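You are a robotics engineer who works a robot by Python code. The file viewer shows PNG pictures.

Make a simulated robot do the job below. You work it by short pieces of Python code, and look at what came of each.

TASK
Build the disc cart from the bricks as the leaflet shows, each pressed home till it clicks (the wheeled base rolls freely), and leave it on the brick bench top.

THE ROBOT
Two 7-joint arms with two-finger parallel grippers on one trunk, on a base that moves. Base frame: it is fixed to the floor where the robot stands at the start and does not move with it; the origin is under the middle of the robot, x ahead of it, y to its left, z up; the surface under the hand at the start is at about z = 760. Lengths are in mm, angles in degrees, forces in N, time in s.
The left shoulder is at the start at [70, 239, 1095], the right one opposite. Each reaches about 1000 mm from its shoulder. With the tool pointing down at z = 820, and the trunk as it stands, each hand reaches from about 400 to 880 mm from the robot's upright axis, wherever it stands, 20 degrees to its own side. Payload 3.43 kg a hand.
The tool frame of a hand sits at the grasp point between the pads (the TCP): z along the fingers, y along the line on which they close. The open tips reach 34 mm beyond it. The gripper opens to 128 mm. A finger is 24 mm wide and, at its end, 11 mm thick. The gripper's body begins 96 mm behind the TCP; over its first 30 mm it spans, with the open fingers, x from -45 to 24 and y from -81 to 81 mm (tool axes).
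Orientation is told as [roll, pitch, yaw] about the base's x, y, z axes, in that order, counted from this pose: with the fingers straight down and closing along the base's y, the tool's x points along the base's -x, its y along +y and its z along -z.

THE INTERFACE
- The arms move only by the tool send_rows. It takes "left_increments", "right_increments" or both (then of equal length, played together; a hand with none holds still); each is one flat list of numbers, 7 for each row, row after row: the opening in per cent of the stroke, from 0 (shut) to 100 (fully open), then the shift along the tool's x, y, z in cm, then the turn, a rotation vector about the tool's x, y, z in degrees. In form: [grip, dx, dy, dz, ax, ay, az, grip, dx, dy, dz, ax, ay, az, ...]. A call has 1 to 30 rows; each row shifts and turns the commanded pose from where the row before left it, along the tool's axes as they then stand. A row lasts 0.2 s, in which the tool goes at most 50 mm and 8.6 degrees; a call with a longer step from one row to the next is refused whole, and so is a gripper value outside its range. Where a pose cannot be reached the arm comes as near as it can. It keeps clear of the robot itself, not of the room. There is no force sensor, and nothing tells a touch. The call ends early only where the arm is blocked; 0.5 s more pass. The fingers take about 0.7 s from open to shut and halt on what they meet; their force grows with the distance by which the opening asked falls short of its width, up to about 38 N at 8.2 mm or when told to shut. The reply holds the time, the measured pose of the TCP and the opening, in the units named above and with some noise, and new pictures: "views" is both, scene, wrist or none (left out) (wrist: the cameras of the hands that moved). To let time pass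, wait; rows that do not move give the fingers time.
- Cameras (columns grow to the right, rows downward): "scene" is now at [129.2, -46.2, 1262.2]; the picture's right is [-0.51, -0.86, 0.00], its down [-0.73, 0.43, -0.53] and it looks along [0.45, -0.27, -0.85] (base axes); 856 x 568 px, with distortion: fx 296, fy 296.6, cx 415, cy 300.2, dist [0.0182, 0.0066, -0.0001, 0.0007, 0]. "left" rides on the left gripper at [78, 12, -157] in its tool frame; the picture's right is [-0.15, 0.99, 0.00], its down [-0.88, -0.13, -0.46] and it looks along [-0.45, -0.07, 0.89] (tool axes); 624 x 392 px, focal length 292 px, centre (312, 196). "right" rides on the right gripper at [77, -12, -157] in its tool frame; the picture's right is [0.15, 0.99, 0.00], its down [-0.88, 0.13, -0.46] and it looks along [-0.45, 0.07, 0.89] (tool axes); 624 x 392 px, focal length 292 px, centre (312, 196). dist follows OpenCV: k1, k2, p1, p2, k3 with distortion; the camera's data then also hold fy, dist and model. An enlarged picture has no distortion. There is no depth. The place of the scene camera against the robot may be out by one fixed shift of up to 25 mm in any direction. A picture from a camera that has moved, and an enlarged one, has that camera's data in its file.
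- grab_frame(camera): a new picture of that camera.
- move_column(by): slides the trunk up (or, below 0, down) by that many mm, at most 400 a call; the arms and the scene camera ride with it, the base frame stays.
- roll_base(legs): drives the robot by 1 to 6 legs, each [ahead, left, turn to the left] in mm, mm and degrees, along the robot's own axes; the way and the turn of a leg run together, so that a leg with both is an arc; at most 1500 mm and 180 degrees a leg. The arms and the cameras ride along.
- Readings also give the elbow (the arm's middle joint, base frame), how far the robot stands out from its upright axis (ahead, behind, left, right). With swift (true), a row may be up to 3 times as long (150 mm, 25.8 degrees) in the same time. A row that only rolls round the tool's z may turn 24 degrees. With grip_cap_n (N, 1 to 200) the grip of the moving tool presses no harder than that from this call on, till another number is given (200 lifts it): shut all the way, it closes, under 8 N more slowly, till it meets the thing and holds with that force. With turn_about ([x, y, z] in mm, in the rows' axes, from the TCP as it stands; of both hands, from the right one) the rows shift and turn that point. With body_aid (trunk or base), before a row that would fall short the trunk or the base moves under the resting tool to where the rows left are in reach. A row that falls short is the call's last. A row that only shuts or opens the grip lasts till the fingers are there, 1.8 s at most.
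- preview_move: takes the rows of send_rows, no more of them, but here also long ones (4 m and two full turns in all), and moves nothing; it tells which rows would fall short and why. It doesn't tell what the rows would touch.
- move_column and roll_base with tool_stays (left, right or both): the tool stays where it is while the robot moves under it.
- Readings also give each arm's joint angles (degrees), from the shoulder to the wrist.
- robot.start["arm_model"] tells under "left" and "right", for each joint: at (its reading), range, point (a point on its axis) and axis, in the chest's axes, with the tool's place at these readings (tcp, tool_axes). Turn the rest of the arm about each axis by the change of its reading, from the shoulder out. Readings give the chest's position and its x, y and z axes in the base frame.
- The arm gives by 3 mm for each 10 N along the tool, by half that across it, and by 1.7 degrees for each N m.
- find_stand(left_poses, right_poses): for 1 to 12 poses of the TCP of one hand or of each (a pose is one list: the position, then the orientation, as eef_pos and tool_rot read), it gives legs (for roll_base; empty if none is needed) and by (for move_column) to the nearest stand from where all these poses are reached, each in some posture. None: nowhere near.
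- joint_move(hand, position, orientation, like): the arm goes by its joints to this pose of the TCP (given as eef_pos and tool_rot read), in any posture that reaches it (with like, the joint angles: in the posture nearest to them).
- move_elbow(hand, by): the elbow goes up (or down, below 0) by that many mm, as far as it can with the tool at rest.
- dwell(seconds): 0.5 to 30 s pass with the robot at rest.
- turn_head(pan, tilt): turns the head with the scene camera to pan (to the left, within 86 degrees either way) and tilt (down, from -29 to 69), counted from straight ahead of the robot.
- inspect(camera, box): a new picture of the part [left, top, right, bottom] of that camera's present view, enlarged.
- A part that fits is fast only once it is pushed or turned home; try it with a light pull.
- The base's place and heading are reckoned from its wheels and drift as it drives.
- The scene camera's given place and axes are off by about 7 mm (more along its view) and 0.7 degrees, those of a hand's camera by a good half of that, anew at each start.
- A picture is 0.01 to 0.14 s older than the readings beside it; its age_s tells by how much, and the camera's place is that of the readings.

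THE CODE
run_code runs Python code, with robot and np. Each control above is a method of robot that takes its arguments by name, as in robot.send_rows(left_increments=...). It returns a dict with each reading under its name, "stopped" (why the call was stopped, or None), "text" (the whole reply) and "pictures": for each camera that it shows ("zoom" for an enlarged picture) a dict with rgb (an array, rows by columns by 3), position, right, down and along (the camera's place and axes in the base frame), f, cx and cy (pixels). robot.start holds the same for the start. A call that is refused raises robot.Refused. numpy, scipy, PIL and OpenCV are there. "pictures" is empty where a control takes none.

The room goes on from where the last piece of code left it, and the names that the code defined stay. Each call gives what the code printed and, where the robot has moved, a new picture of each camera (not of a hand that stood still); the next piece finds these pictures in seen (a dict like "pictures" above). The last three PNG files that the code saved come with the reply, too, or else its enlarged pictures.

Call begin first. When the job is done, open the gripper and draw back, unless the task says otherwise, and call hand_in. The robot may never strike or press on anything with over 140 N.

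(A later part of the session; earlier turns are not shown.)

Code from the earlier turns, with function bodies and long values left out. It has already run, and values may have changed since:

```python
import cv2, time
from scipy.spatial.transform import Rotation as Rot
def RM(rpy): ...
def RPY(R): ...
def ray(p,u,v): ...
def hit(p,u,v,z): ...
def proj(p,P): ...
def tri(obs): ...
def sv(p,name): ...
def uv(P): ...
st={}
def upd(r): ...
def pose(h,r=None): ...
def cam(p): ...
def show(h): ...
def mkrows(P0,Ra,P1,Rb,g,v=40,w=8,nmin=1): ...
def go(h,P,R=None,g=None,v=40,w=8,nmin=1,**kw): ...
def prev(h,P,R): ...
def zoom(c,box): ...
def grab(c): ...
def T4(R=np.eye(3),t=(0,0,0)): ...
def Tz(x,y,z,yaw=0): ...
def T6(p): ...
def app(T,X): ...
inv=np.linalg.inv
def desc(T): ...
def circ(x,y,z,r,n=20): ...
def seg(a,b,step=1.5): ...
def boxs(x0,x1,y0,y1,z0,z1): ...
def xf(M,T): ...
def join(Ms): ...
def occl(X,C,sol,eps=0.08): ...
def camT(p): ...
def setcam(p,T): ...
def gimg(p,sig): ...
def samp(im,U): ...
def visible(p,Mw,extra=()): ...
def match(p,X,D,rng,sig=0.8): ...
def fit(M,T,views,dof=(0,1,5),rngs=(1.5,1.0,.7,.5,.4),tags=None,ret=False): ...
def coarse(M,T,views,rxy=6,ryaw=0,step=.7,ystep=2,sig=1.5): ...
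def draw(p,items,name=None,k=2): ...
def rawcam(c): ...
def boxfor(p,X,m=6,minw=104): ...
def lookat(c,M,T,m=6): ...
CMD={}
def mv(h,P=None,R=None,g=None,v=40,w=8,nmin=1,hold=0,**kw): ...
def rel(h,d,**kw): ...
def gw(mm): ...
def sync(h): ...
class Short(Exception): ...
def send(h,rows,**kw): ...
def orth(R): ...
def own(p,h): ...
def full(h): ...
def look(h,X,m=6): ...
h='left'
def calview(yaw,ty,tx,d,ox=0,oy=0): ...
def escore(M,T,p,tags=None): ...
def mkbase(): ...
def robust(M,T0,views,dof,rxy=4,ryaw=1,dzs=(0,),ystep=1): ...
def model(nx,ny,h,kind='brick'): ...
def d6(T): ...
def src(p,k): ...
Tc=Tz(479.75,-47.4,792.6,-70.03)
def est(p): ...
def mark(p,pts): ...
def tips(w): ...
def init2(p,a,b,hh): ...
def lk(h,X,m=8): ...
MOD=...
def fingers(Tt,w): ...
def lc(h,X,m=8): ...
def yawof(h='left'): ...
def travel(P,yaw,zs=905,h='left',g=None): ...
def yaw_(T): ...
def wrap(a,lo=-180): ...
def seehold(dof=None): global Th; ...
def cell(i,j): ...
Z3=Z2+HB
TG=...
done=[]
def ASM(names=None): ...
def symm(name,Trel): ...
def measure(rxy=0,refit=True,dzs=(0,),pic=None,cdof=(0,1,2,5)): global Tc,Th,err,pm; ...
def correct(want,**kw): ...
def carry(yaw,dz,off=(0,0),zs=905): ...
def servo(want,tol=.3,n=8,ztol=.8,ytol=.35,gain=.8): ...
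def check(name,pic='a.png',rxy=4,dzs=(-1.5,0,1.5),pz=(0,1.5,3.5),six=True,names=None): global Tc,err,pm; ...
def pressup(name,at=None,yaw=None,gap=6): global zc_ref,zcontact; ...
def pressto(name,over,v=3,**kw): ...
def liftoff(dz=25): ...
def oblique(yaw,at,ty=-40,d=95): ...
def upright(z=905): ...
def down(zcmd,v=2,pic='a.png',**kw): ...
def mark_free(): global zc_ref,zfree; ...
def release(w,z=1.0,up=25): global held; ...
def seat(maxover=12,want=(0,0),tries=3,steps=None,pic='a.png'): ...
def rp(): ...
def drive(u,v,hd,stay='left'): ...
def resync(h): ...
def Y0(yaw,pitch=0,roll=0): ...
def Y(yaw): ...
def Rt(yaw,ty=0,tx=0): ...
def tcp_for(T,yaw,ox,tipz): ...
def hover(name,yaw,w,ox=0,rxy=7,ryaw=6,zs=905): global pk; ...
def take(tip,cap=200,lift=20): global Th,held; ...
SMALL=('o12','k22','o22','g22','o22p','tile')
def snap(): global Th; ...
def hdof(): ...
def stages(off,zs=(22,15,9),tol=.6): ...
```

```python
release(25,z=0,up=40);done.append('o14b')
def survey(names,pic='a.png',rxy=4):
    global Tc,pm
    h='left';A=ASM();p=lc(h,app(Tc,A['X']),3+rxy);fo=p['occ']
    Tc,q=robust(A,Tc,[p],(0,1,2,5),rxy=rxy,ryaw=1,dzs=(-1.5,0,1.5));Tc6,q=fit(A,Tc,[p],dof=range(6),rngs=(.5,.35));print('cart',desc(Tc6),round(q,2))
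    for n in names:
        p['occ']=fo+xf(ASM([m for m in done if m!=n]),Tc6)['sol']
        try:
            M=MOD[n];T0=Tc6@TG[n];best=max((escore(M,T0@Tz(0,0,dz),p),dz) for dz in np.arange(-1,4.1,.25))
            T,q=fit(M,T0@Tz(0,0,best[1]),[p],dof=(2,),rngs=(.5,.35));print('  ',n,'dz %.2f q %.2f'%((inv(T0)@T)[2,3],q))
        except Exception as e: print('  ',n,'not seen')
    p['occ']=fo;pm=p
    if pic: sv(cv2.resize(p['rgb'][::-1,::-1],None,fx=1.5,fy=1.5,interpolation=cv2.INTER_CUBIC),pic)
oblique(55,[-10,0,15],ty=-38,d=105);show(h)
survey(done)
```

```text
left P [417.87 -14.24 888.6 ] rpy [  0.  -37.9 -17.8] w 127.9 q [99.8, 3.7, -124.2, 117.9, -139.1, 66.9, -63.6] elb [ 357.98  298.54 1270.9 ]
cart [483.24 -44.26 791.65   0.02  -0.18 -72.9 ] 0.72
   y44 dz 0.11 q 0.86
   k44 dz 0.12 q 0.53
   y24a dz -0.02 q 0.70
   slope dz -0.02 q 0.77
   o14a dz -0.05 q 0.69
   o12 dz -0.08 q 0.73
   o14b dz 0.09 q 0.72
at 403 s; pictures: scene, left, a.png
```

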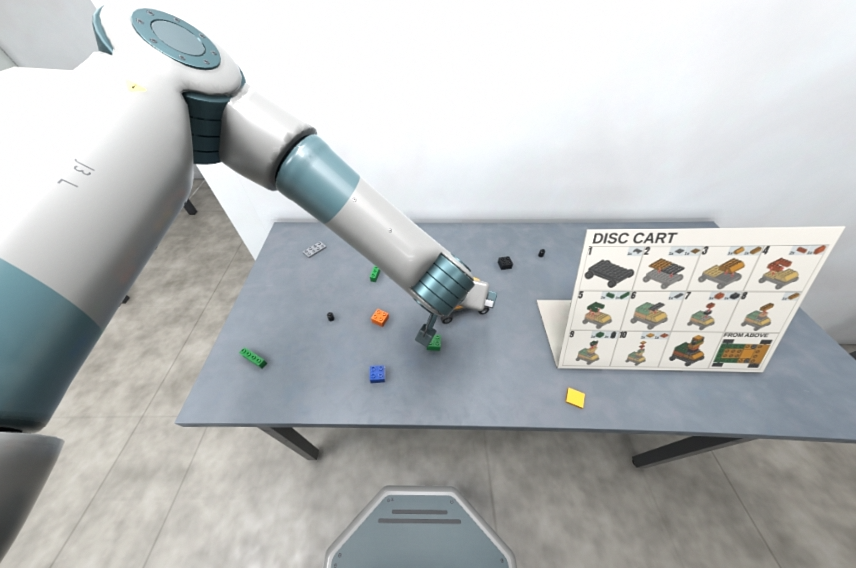

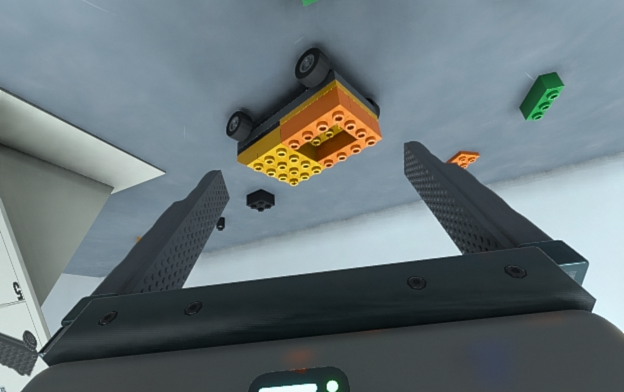

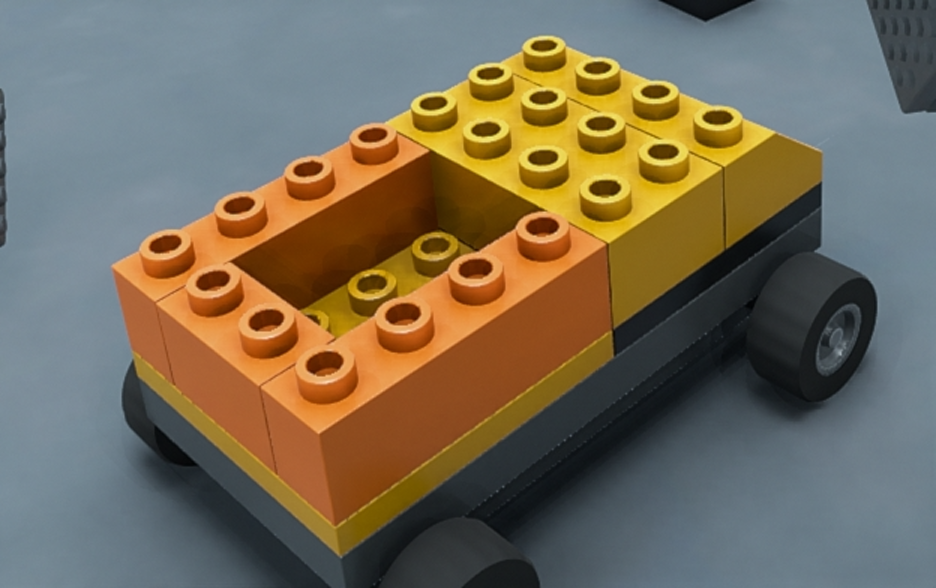

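```python
upright(930)
hover('g14',62,32,zs=920)
p=take(5)
Tc[2,3]=792
carry(90,20,zs=920);show(h)
measure(rxy=5,dzs=(-2,0,2),pic='a.png')
```

```text
far [324.95 436.11  60.64] 0.84
near [323.32 435.87 759.51  60.6 ] 0.86 free z [323.34 435.9  759.39  60.58] 0.85
width 15.4 14.8
expected [   0.   -0.   39. -180.    0. -180.] 
held [  1.59   0.06  38.33 180.     0.   179.87] 0.85 
6dof [   1.48    0.18   38.39 -179.61    0.25  179.83] 0.87
left P [466.91  10.95 873.1 ] rpy [-0.1  0.3 16.8] w 14.8 q [90.6, 7.0, -107.6, 84.5, -87.6, 72.4, -86.2] elb [ 356.58  318.46 1212.9 ]
err [-0.71 -0.05 18.84 -0.07] q 0.86 0.84 Tc [483.81 -45.23 793.45 -72.96] Th [  1.69   0.13  38.05 179.84]
at 423 s; pictures: scene, left, a.png
```

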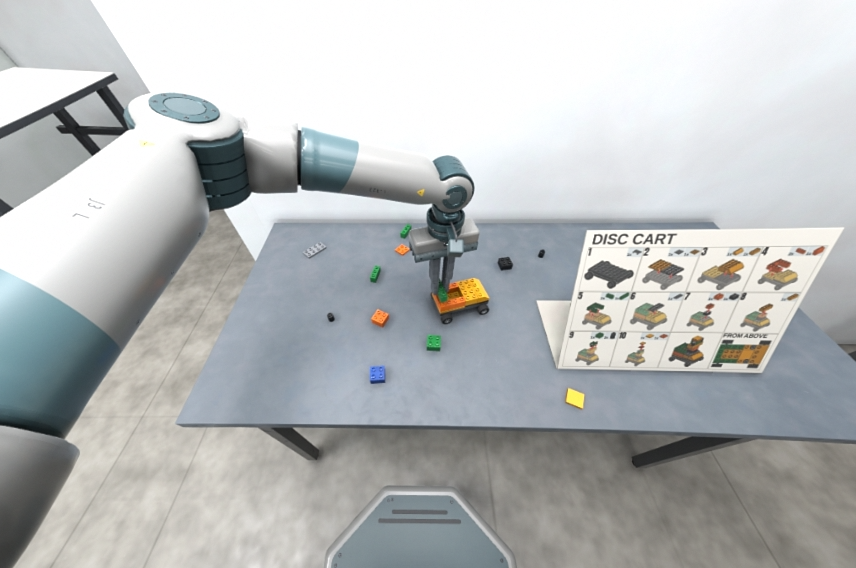

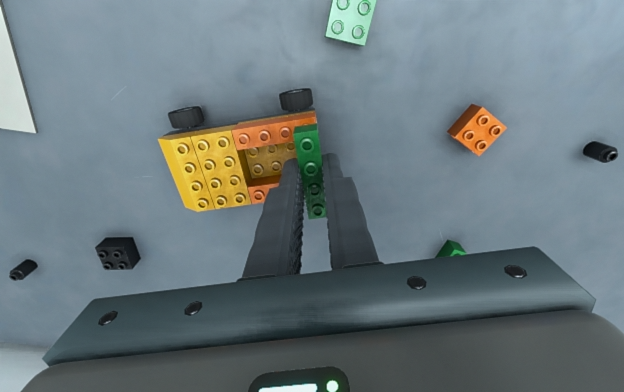

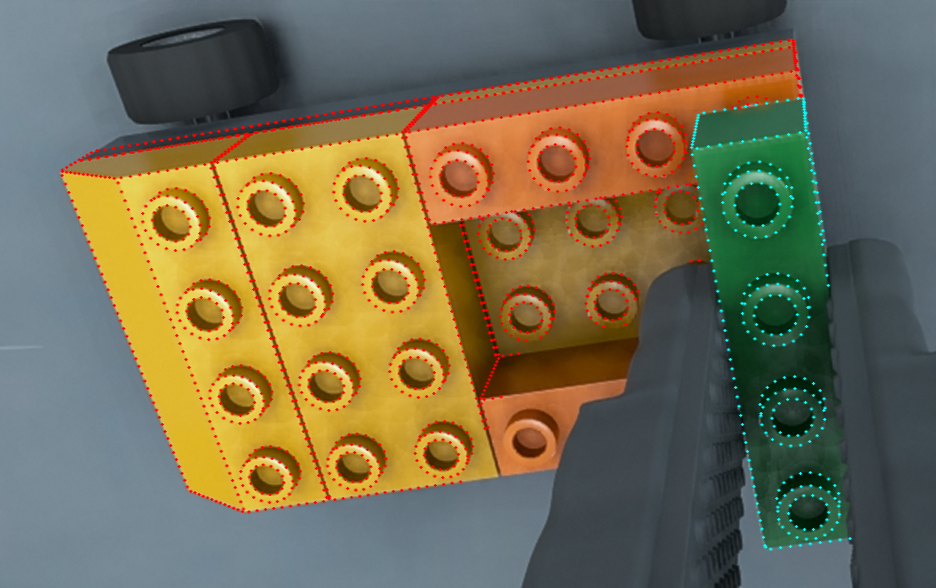

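```python
def seat(want=(0,0),steps=(-2,-5,-8),zh=6.5,pic='a.png',tol=.35):
    ok=servo([*want,zh],tol=tol,ztol=.8,n=6);mark_free()
    for zc in (4.2,2.6,1)+tuple(steps):
        down(zc,pic=pic,cdof=range(6))
        if zc<3 and (max(abs(err[:2]))>.9 or max(abs(desc(Tc)[3:5]))>1.5): print('CHECK');return False
    return err[2]<1.2
def level():
    global Tc
    Tc=Tz(*Tc[:3,3],yaw_(Tc))
servo([0,0,9],tol=.6,ztol=1.5,n=3)
print(seat(steps=(-.5,-2,-3.5,-5,-7)))
```

```text
err [ 0.49  0.26 11.24 -0.09] q 0.88 0.89 Tc [483.37 -44.8  791.27 -72.96] Th [  1.73   0.12  37.98 179.85]
err [-0.41  0.42  9.1  -0.08] q 0.87 0.82 Tc [483.43 -45.28 791.17 -72.68] Th [  1.73   0.13  37.99 179.86]
err [-0.36  0.23  6.35 -0.07] q 0.88 0.83 Tc [483.37 -45.71 791.26 -72.68] Th [  1.69   0.1   38.05 179.85]
err [ 0.72 -0.16  6.24 -0.04] q 0.88 0.85 Tc [483.28 -44.83 791.49 -72.7 ] Th [  1.69   0.11  38.04 179.84]
err [ 0.9  -0.27  6.84 -0.02] q 0.89 0.85 Tc [483.07 -44.1  791.02 -72.89] Th [  1.67   0.11  38.11 179.82]
err [-0.12 -0.13  7.13 -0.04] q 0.84 0.81 Tc [483.4  -44.34 790.46 -72.79] Th [  1.67   0.1   38.11 179.83]
cmd 4.2 err [ 0.66 -0.06  4.18 -0.09] q 0.85 0.86 Tc [483.04 -43.23 789.94  -0.01   0.08 -72.72] Th [  1.69   0.14  38.05 179.81]
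cmd 2.6 err [ 0.06 -0.15  2.7   0.12] q 0.86 0.83 Tc [483.   -43.91 789.8    0.01   0.08 -73.09] Th [  1.68   0.09  38.07 179.87]
cmd 1.0 err [ 0.06 -0.11  2.59  0.16] q 0.86 0.82 Tc [483.02 -43.98 788.28   0.02   0.02 -73.09] Th [  1.65   0.12  38.16 179.82]
cmd -0.5 err [-2.13 -1.35 -0.25 -0.13] q 0.21 0.85 Tc [485.14 -45.5  789.41   0.08   0.27 -72.75] Th [  1.66   0.12  38.11 179.78]
CHECK
False
at 429 s; pictures: scene, left, a.png
```

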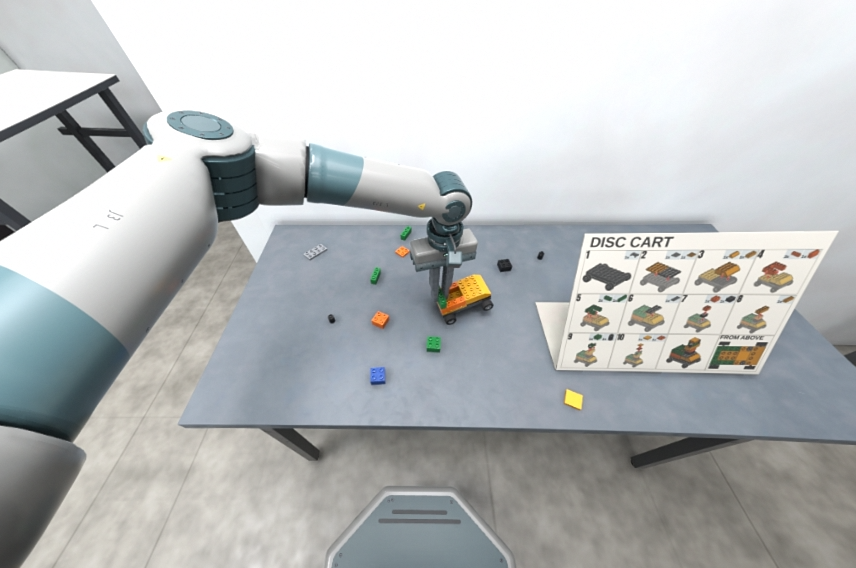

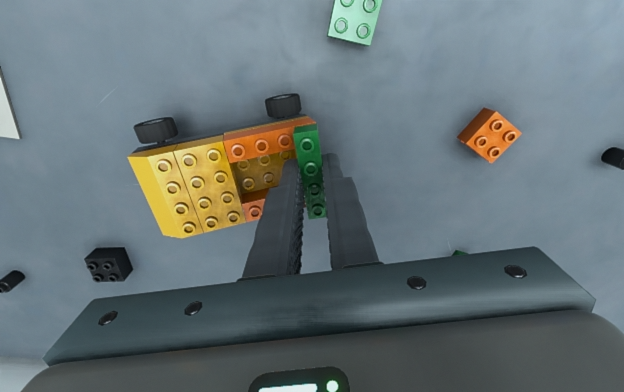

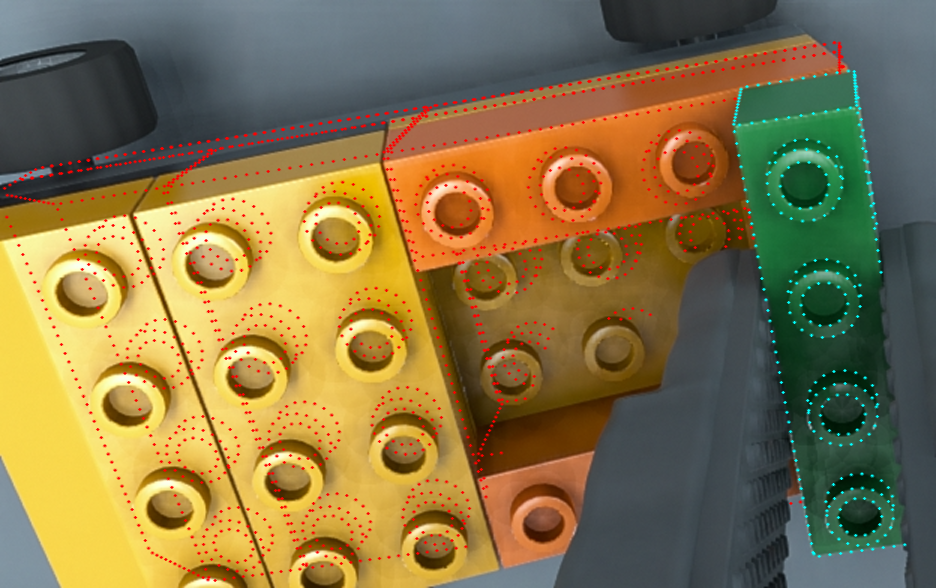

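```python
for i in range(2): rel(h,[0,0,2],v=.4)
sv(full(h),'b.png')
rel(h,[0,0,10],v=1.5)
level();Tc[2,3]=791.5
measure(rxy=10,dzs=(-2,0,2),pic='a.png',cdof=range(6));level()
```

```text
err [ 0.04 -0.2   2.    0.09] q 0.83 0.81 Tc [482.39 -41.61 796.91  -0.11   4.71 -72.95] Th [  1.65   0.09  38.14 179.83]
at 434 s; pictures: scene, left, b.png, a.png
```

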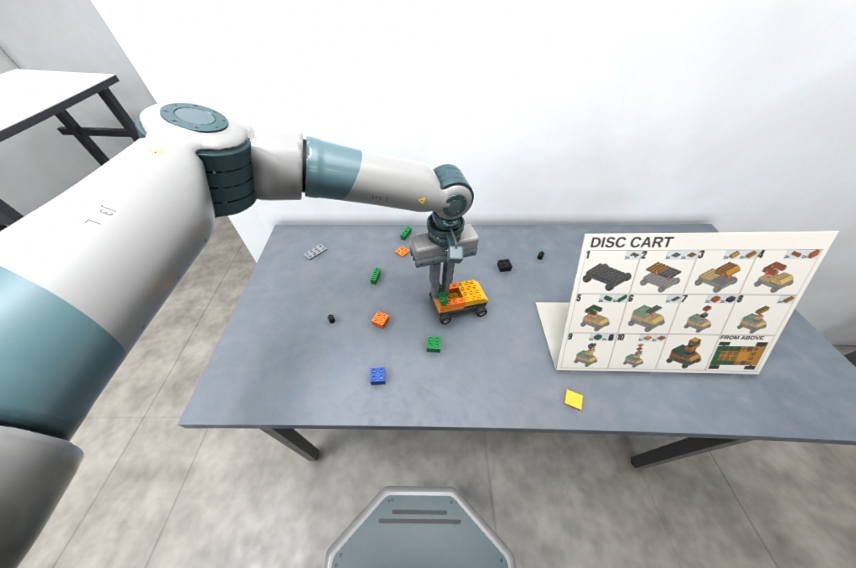

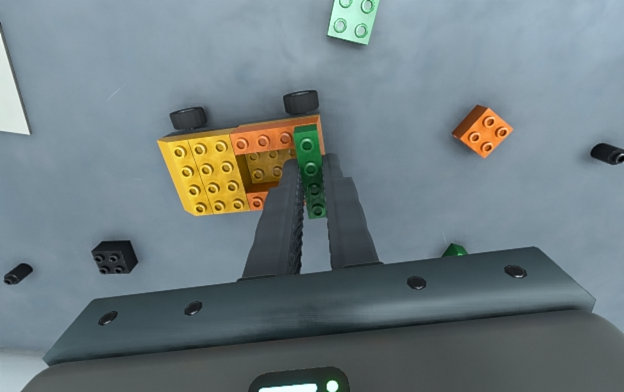

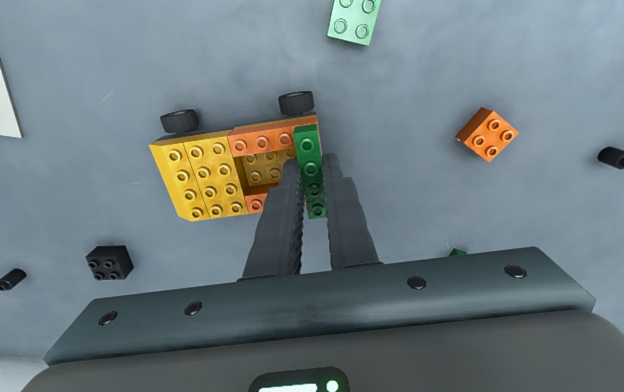

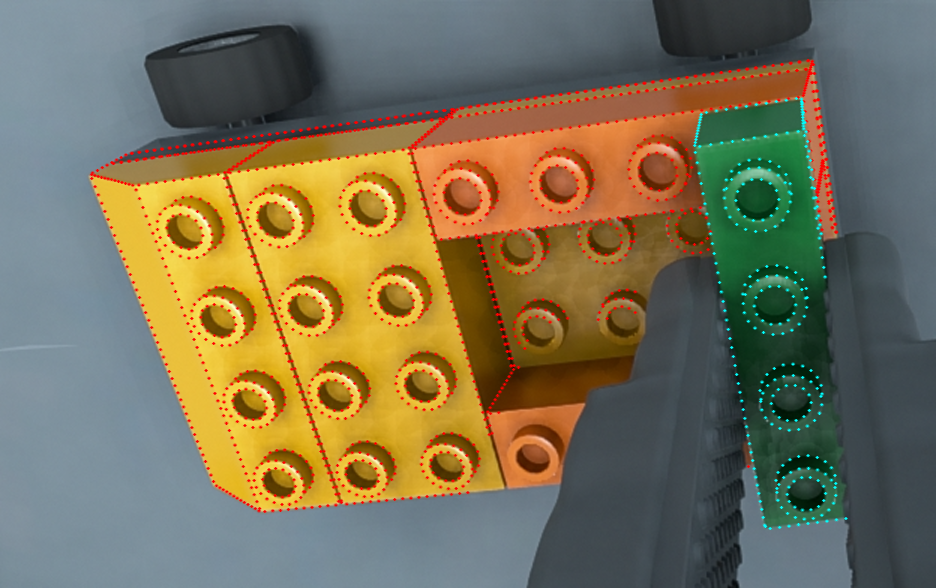

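```python
def track(pic='a.png'):
    """cart hanging on the held brick: try several pitches about the brick"""
    global Tc
    A=ASM();M=MOD[held];p=lc(h,app(Tc,A['X']),12);Tp=p['Tt']@Th;p['occ']=p['occ']+xf(M,Tp)['sol'];best=None
    for a in np.arange(-8,6,1.5):
        T0=Tz(*Tp[:3,3],yaw_(Tc))@T4(Rot.from_euler('y',a,degrees=True).as_matrix())@T4(t=-TG[held][:3,3]-[0,0,2.3])
        s=escore(A,T0,p);T,q=fit(A,T0,[p],dof=range(6),rngs=(1.2,.7,.4))
        if best is None or q>best[0]: best=(q,T)
    Tc=best[1];print('cart',desc(Tc),'q %.2f'%best[0],'brick',(inv(Tc)@Tp)[:3,3]-TG[held][:3,3])
    if pic: draw(p,[(A,Tc),(M,Tp)],pic,k=1.5)
for d in(4,3,1.5,1):
    rel(h,[0,0,-d],v=1);track()
    if desc(Tc)[4]<.4: break
```

```text
cart [482.65 -42.51 794.56  -0.1    3.01 -72.95] q 0.82 brick [ 0.03 -0.18  1.95]
cart [483.02 -43.43 793.56   0.02   1.19 -72.92] q 0.81 brick [ 0.05 -0.13  1.68]
cart [483.15 -43.85 793.     0.03   0.28 -72.93] q 0.84 brick [ 0.06 -0.12  1.63]
at 437 s; pictures: scene, left, a.png
```

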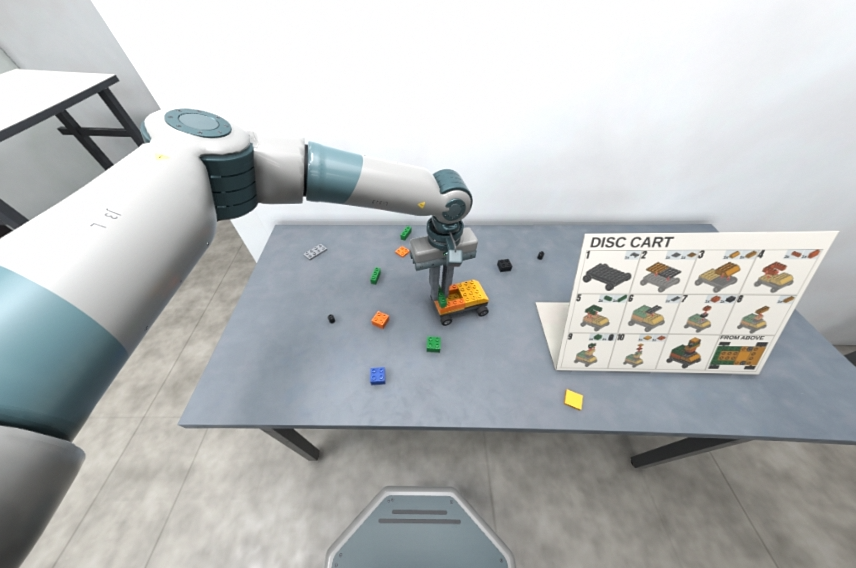

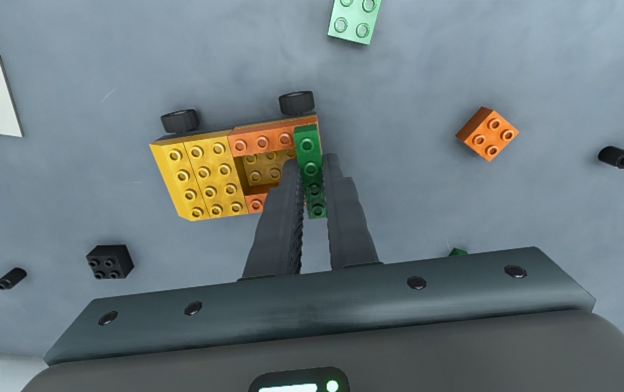

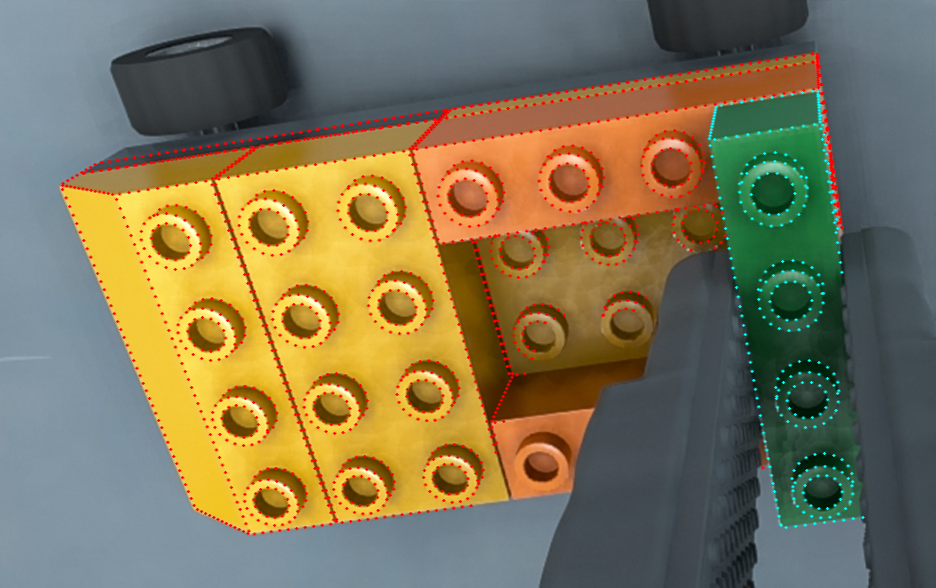

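```python
rel(h,[0,0,-.7]);mv(h,g=gw(26),hold=3);rel(h,[0,0,6],v=3);rel(h,[0,0,26],v=10);held=None;level()
check('g14',pic=None,six=False)
def two(gap):
    R=Rt(yaw_(Tc)+90,0,-11.6);P=app(Tc,np.array([-55.5,0,Z3+4+.8+gap]))-R@[0,88.6/2,34];return P,R
mv(h,*two(12),g=gw(88.6),v=10,w=4,hold=2)
check('g14',pic=None,six=False)
mv(h,*two(5),v=4);check('g14',six=False);show(h)
print('rear tip',app(inv(Tc)@pm['Tt'],np.array([0,st['left_width']/2,34])),'front tip',app(inv(Tc)@pm['Tt'],np.array([0,-st['left_width']/2-11,34])))
def scene_zoom(name='b.png',half=(95,60)):
    f=grab('scene');u=proj(f,Tc[:3,3]+[0,0,30]);p=zoom('scene',[u[0]-half[0]*.75,u[1]-half[1]*.8,u[0]+half[0]*.75,u[1]+half[1]*.8]);sv(p,name)
scene_zoom()
```

```text
g14 off [ 0.18  0.1   1.18  0.    0.   -0.03] q 0.83 0.85 Tc [483.79 -43.57 793.38 -72.95]
g14 off [-0.05 -0.07  1.61  0.    0.    0.19] q 0.90 0.91 Tc [483.06 -43.45 792.47 -73.01]
g14 off [-0.06 -0.02  1.56  0.    0.    0.18] q 0.89 0.87 Tc [482.67 -44.33 791.55 -72.98]
left P [481.35 -36.89 872.7 ] rpy [11.5  0.  17. ] w 89.1 q [89.4, -7.2, -109.1, 64.2, -82.6, 83.9, -92.7] elb [ 355.02  213.71 1198.8 ]
rear tip [-56.43   0.65  55.48] front tip [41.66  0.62 35.52]
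at 444 s; pictures: scene, left, a.png, b.png
```

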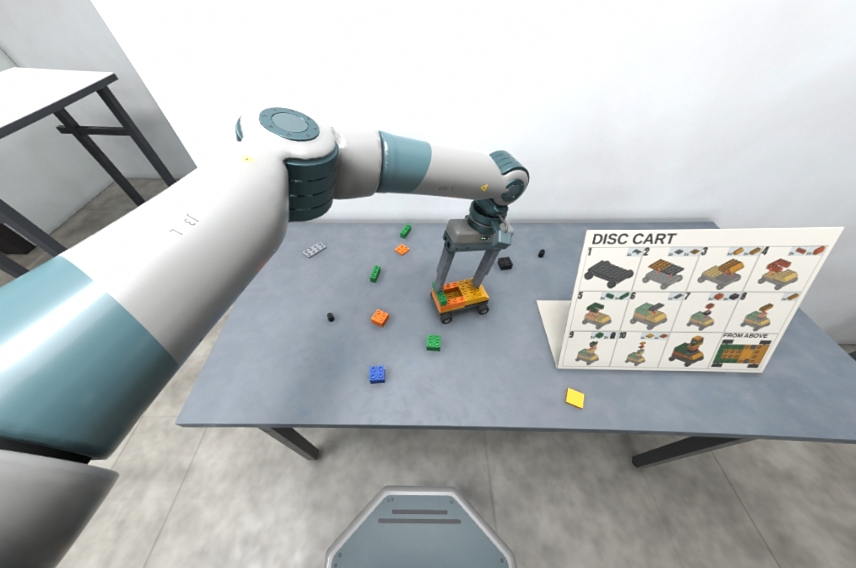

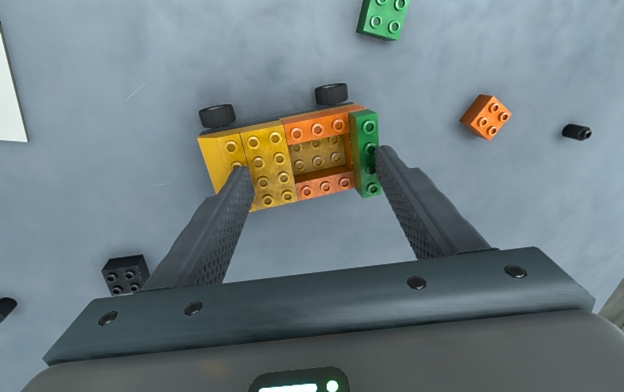

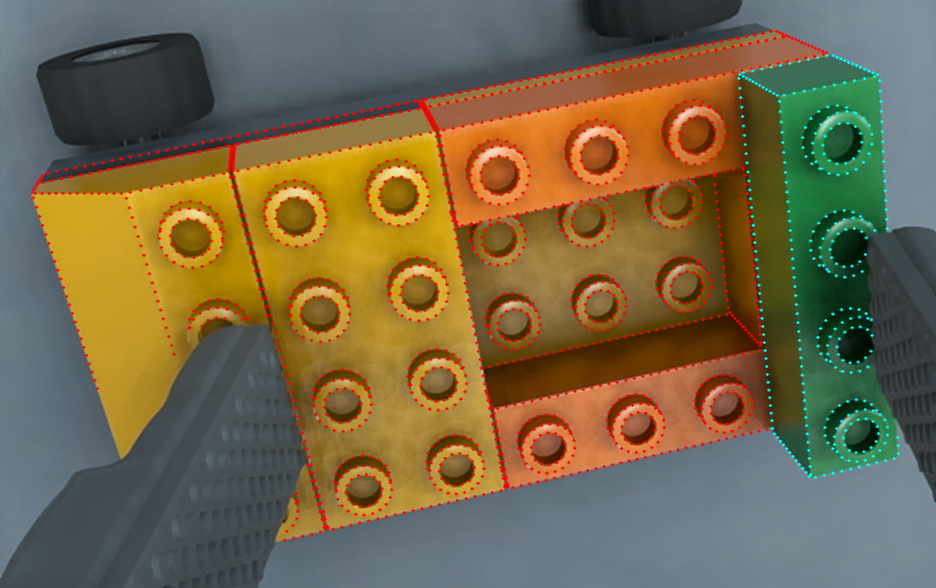

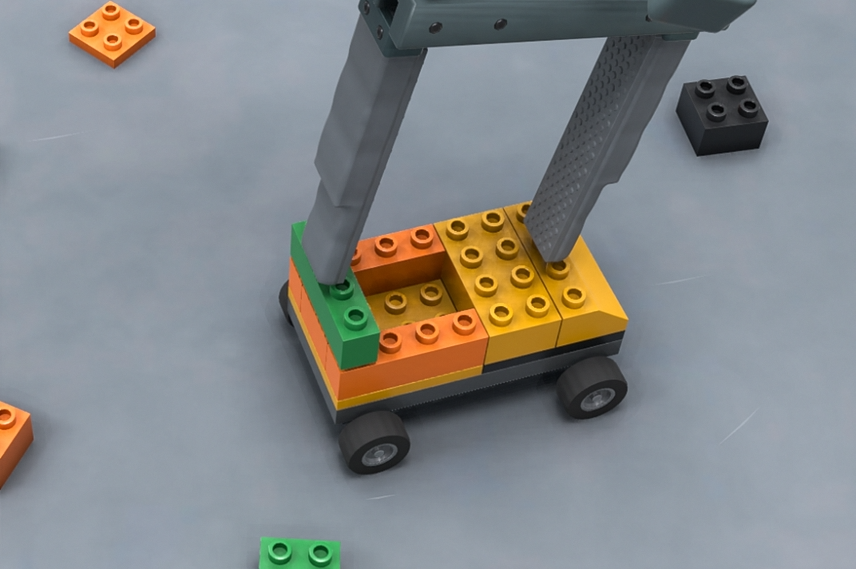

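```python
rel(h,Tc[:3,:3]@[1.8,-.5,-2.5]);check('g14',six=False,pic=None)
tp=app(inv(Tc)@pm['Tt'],np.array([0,st['left_width']/2,34]));print(tp)
zcontact=CMD[h][2,3]-(tp[2]-Z3-4);zc_ref=Tc[2,3]
for ov in(1,4,7,10,13,16):
    e=pressto('g14',ov,v=1.5,six=False)
    print('   tip',app(inv(Tc)@pm['Tt'],np.array([0,st['left_width']/2,34])),st['left_width'])
    if abs(e[0])>1: break
scene_zoom()
```

```text
g14 off [-0.07 -0.05  1.5   0.    0.    0.23] q 0.88 0.87 Tc [482.55 -44.28 791.48 -73.01]
[-54.55   0.27  53.05]
over 1 eef dz 2.3 g14 off [-0.05 -0.05  1.56  0.    0.    0.2 ] q 0.87 0.87 Tc [482.73 -44.26 788.37 -72.98]
   tip [-54.57   0.12  50.99] 89.0
over 4 eef dz 2.2 g14 off [ 1.12 -0.19  1.69  0.    0.    0.05] q 0.88 0.74 Tc [482.39 -43.18 786.2  -72.93]
   tip [-53.43   0.17  50.31] 88.8
at 446 s; pictures: scene, left, a.png, b.png
```

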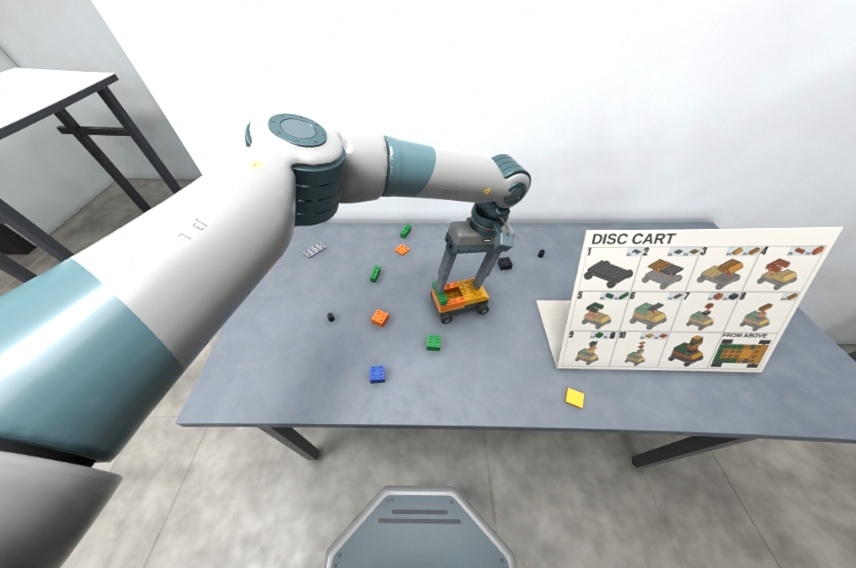

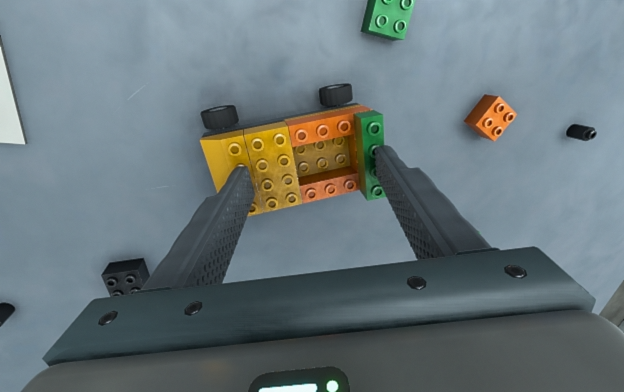

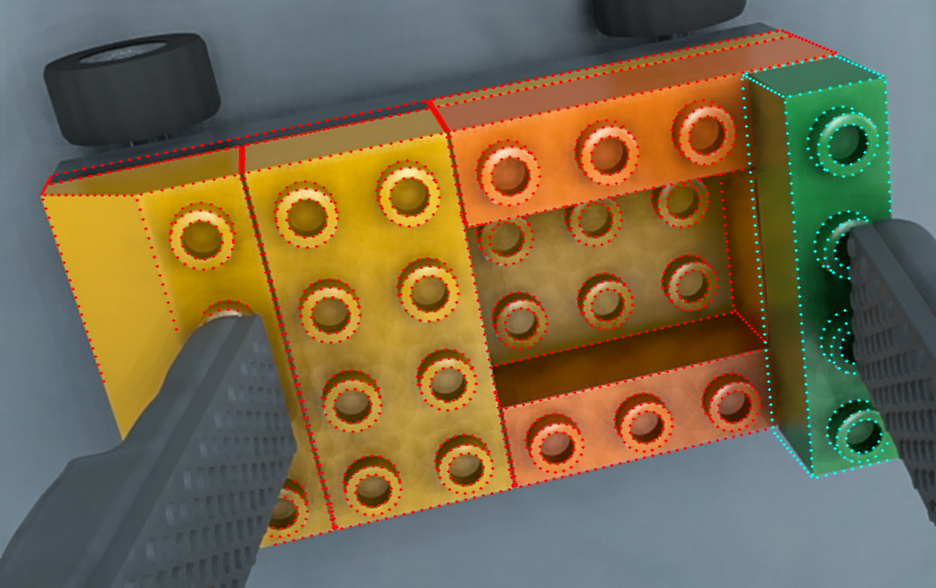

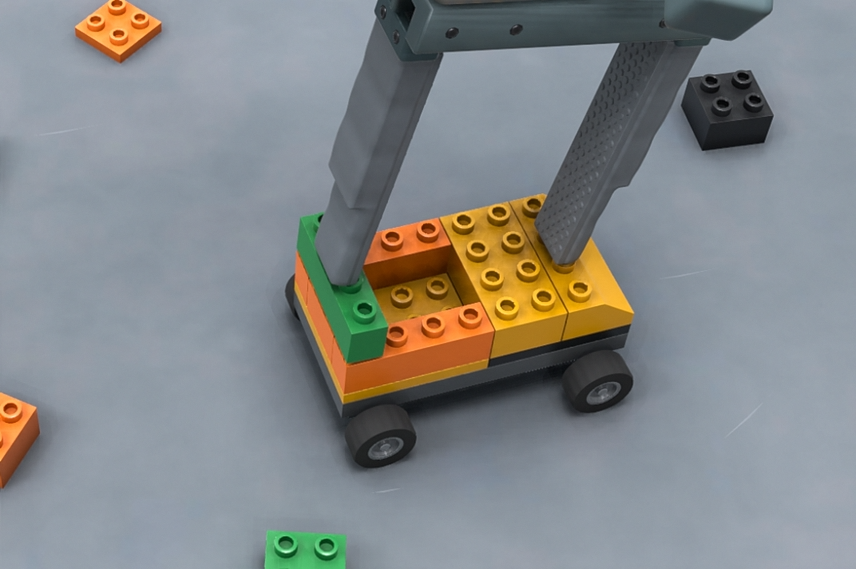

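```python
print(check('g14',pic=None))
P=CMD[h][:3,3].copy();P[2]=zcontact+8;mv(h,P,v=2);Tc[2,3]=zc_ref
check('g14',pic=None)
def tips2():
    Tq=inv(Tc)@pm['Tt'];w=st['left_width'];return app(Tq,np.array([0,w/2,34])),app(Tq,np.array([0,-w/2-11,34]))
R=Rt(yaw_(Tc)+90,0,-13);mv(h,app(Tc,np.array([-56,0,Z3+4+6]))-R@[0,88.8/2,34],R,v=3)
for i in range(4):
    check('g14',pic=None,six=False);a,b=tips2();print(a,b)
    if abs(a[0]+56)<.5 and abs(a[1])<1: break
    rel(h,Tc[:3,:3]@[-56-a[0],-a[1],0])
```

```text
g14 off [ 0.42 -0.21  1.58 -0.21  1.73  0.2 ] q 0.88 0.78 Tc [482.38 -43.19 786.21 -72.92]
[ 0.42 -0.21  1.58 -0.21  1.73  0.2 ]
g14 off [ 0.25 -0.08  1.3  -0.04  1.96  0.13] q 0.88 0.83 Tc [483.84 -43.35 791.48 -73.01]
g14 off [ 1.14 -0.15  1.67  0.    0.    0.06] q 0.87 0.75 Tc [483.51 -43.03 790.89 -72.97]
[-55.47   0.34  55.13] [41.89  0.37 33.19]
g14 off [ 1.17 -0.23  1.75  0.    0.    0.1 ] q 0.89 0.75 Tc [483.03 -43.09 791.69 -72.96]
[-55.92   0.52  54.33] [41.44  0.57 32.39]
at 449 s; pictures: scene, left, 700_zoom.png, 702_zoom.png, 704_zoom.png
```

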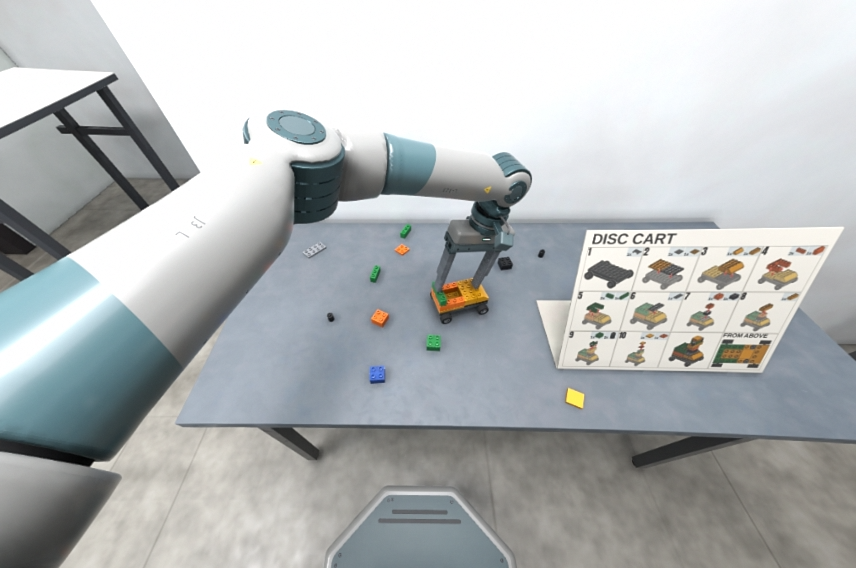

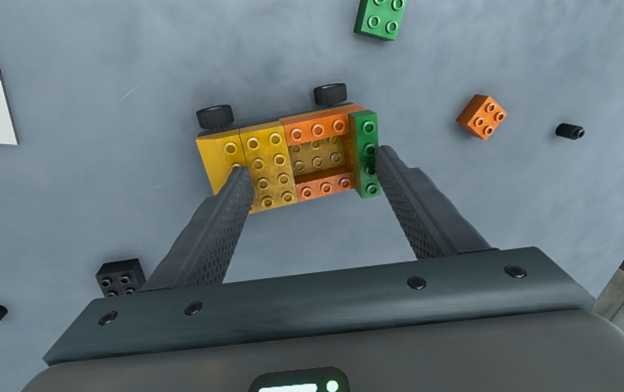

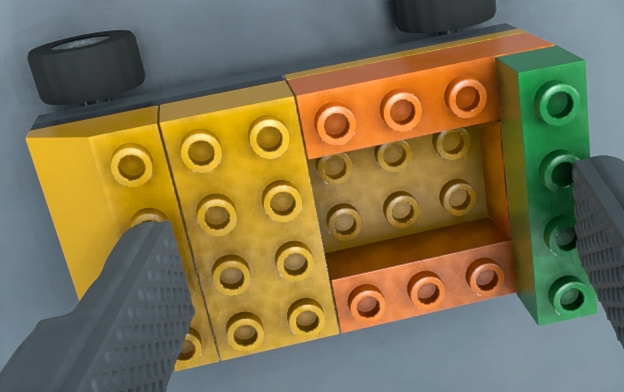

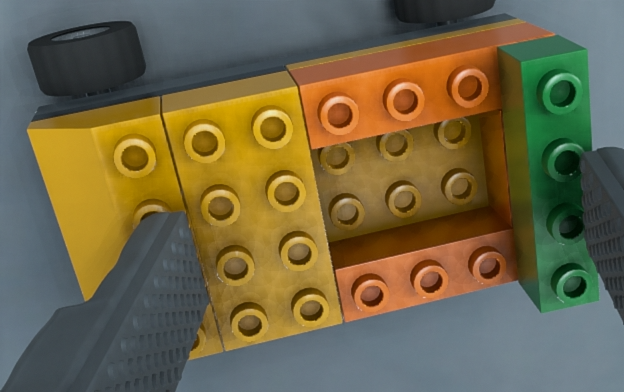

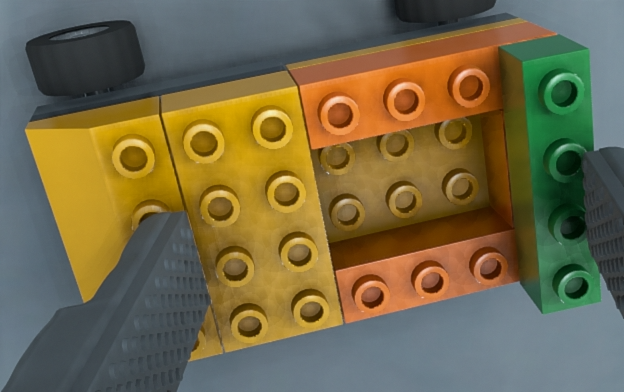

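```python
zcontact=CMD[h][2,3]-(a[2]-Z3-4);zc_ref=Tc[2,3]
for ov in(2,5,8,11,14,17):
    e=pressto('g14',ov,v=1.5)
    print('   tips',*tips2(),st['left_width'])
    if abs(e[4])>4: break
scene_zoom()
```

```text
over 2 eef dz 2.9 g14 off [0.07 0.01 1.18 0.16 2.25 0.09] q 0.87 0.85 Tc [482.91 -43.53 787.1  -72.94]
   tips [-55.88   0.66  50.66] [41.58  0.55 30.12] 88.6
over 5 eef dz 2.8 g14 off [ 0.25 -0.13  1.35 -0.15  2.01  0.17] q 0.88 0.82 Tc [482.89 -43.53 784.16 -72.93]
   tips [-55.87   0.69  50.6 ] [41.59  0.57 30.06] 88.6
over 8 eef dz 2.7 g14 off [-0.02  0.05  1.18  0.14  2.51  0.09] q 0.87 0.85 Tc [482.91 -43.6  781.23 -72.92]
   tips [-55.9    0.7   50.44] [41.59  0.56 30.07] 88.6
over 11 eef dz 2.3 g14 off [-0.15  0.1   1.13  0.08  2.82  0.09] q 0.87 0.90 Tc [482.82 -43.62 778.32 -72.93]
   tips [-55.89   0.75  50.36] [41.6   0.59 29.99] 88.6
over 14 eef dz 2.2 g14 off [-0.11  0.11  0.9   0.02  2.83  0.08] q 0.88 0.90 Tc [482.8  -43.66 775.49 -72.92]
   tips [-55.84   0.78  50.09] [41.59  0.61 29.91] 88.5
over 17 eef dz 1.8 g14 off [-0.14  0.09  0.2   0.31  2.81  0.12] q 0.88 0.91 Tc [483.1  -43.77 772.87 -73.04]
   tips [-55.9    0.63  49.44] [41.64  0.6  29.78] 88.5
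at 454 s; pictures: scene, left, a.png, b.png
```

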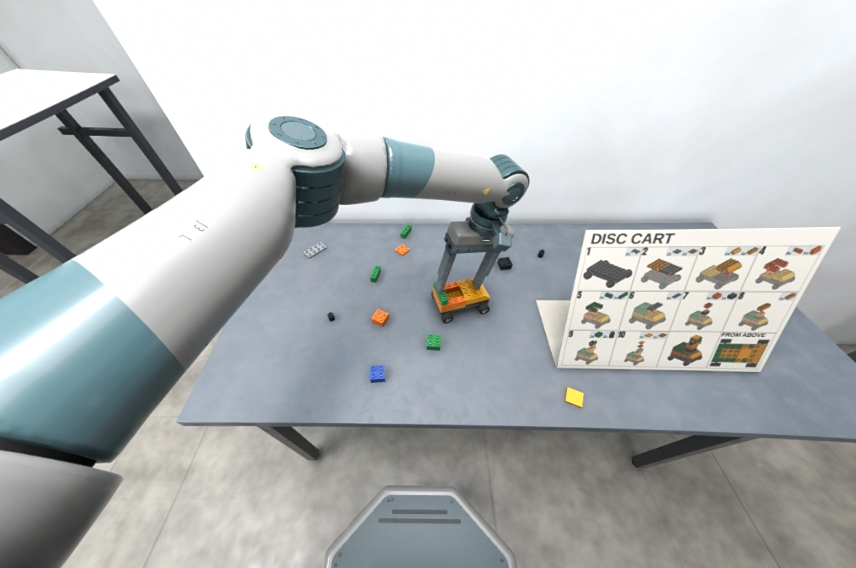

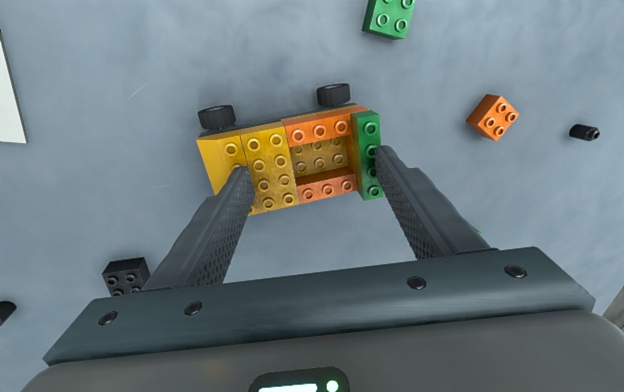

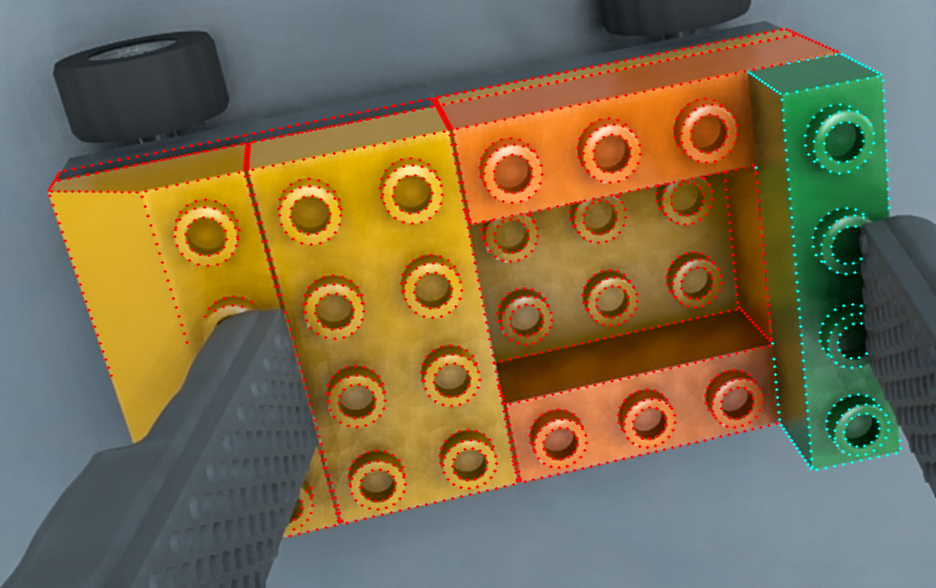

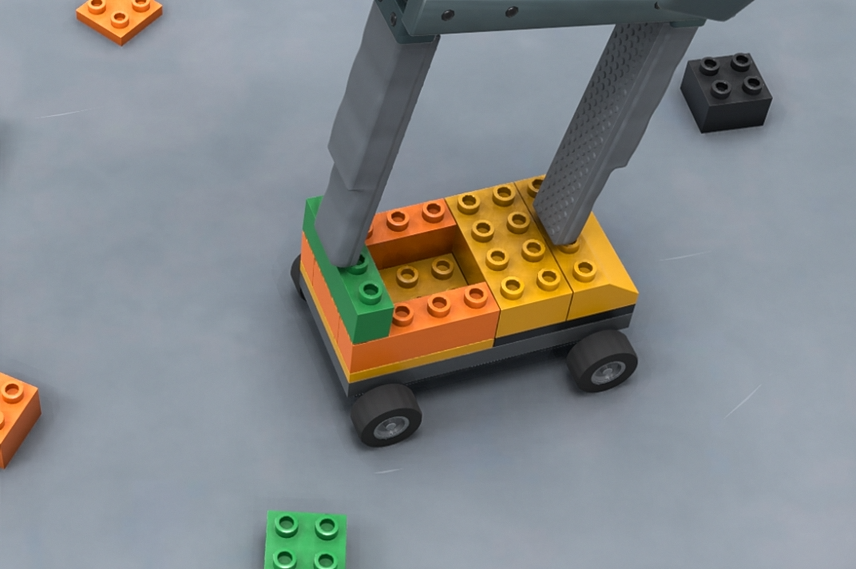

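```python
P=CMD[h][:3,3].copy();P[2]=zcontact+7;mv(h,P,v=2);Tc[2,3]=zc_ref
check('g14');print(*tips2())
```

```text
g14 off [-0.14  0.11 -0.03  0.15  2.49  0.09] q 0.88 0.87 Tc [484.11 -43.34 792.29 -73.07]
[-56.7   -0.62  55.41] [40.87 -0.71 33.06]
at 457 s; pictures: scene, left, a.png
```

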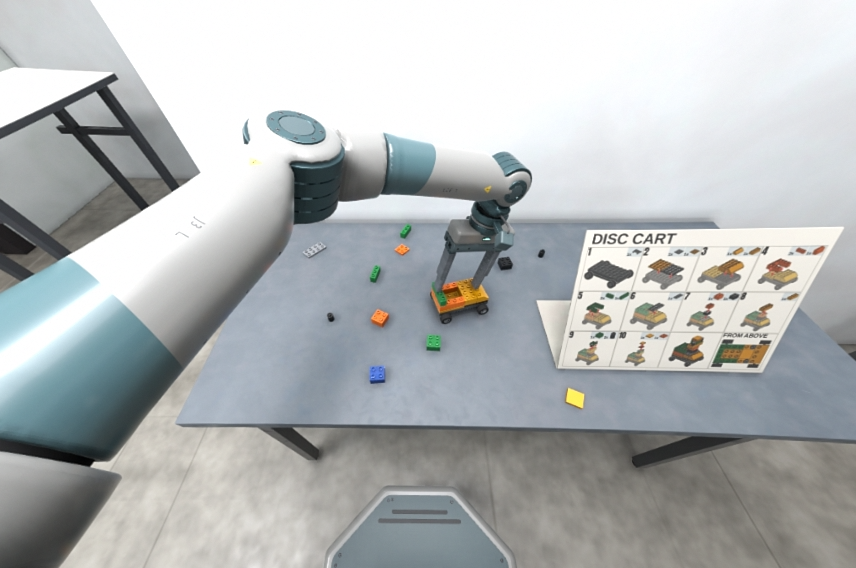

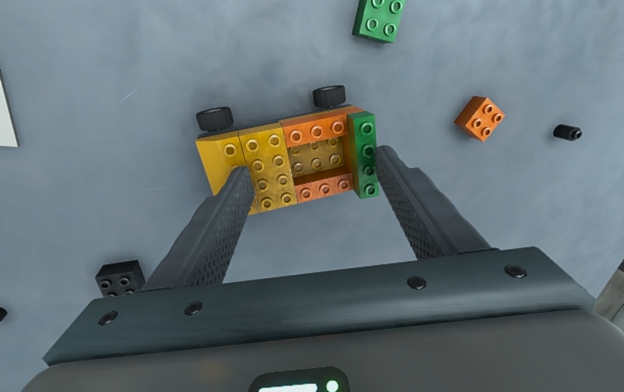

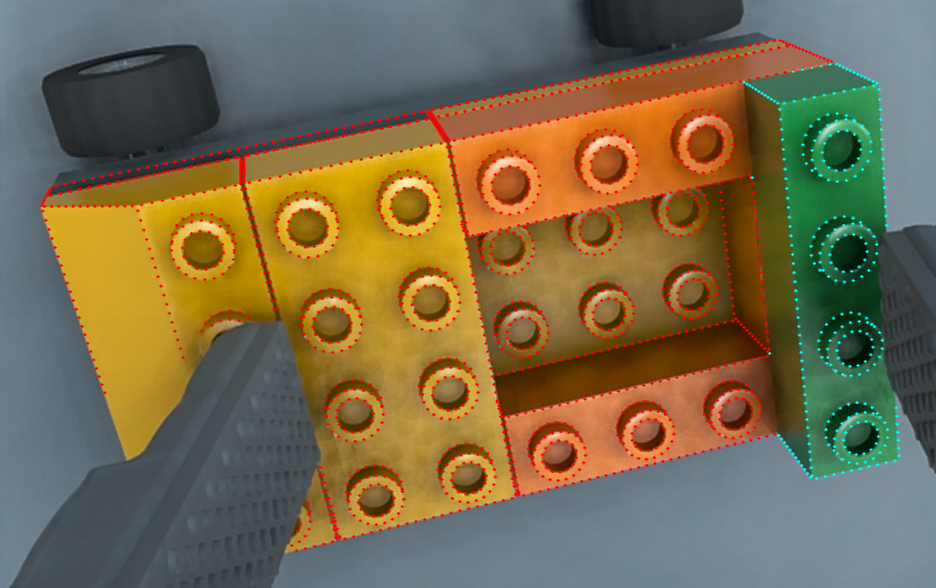

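```python
R=Rt(yaw_(Tc)+90,0,-10.9);mv(h,app(Tc,np.array([-57.3,0,Z3+4+4]))-R@[0,88.6/2,34],R,v=3)
for i in range(5):
    check('g14',pic=None);a,b=tips2();print(a,b)
    if abs(a[0]+57.3)<.45 and abs(a[1])<1: break
    rel(h,Tc[:3,:3]@[-57.3-a[0],-a[1],0])
zcontact=CMD[h][2,3]-(a[2]-Z3-4);zc_ref=Tc[2,3]
for ov in(0,2,4,7,10,13):
    e=pressto('g14',ov,v=1.5)
    print('   tips',*tips2(),st['left_width'])
    if abs(e[4])>4: break
```

```text
g14 off [-0.17  0.13 -0.11  0.16  2.48  0.07] q 0.87 0.90 Tc [484.07 -43.42 792.01 -72.84]
[-57.61   0.06  53.13] [40.68 -0.11 34.21]
over 0 eef dz 1.0 g14 off [-0.11  0.1   0.04  0.2   2.48  0.08] q 0.89 0.90 Tc [482.89 -42.54 791.37 -72.88]
   tips [-56.32   0.89  49.49] [41.65  0.79 30.45] 88.8
over 2 eef dz 0.8 g14 off [-0.14  0.1   0.06  0.18  2.61  0.12] q 0.89 0.91 Tc [482.85 -42.34 789.65 -73.01]
   tips [-56.25   0.87  49.48] [41.61  0.85 29.92] 88.8
over 4 eef dz 0.7 g14 off [-0.14  0.11  0.09  0.2   2.68  0.1 ] q 0.89 0.92 Tc [482.83 -42.34 787.7  -73.  ]
   tips [-56.24   0.9   49.43] [41.63  0.87 29.88] 88.8
over 7 eef dz 0.0 g14 off [-0.12  0.11  0.09  0.2   2.57  0.1 ] q 0.90 0.91 Tc [482.86 -42.42 784.76 -72.99]
   tips [-56.28   0.9   49.29] [41.62  0.85 29.9 ] 88.8
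over 10 eef dz -0.1 g14 off [-0.09  0.11 -0.11  0.19  1.59  0.07] q 0.88 0.90 Tc [482.96 -42.7  781.83 -72.98]
   tips [-56.69   0.9   49.08] [41.67  0.83 29.96] 89.2
over 13 eef dz -0.4 g14 off [-0.06  0.02 -0.25  0.06  0.46  0.12] q 0.88 0.90 Tc [483.13 -43.01 778.93 -72.96]
   tips [-57.1    0.89  48.83] [41.62  0.82 30.  ] 89.5
at 462 s; pictures: scene, left, a.png
```

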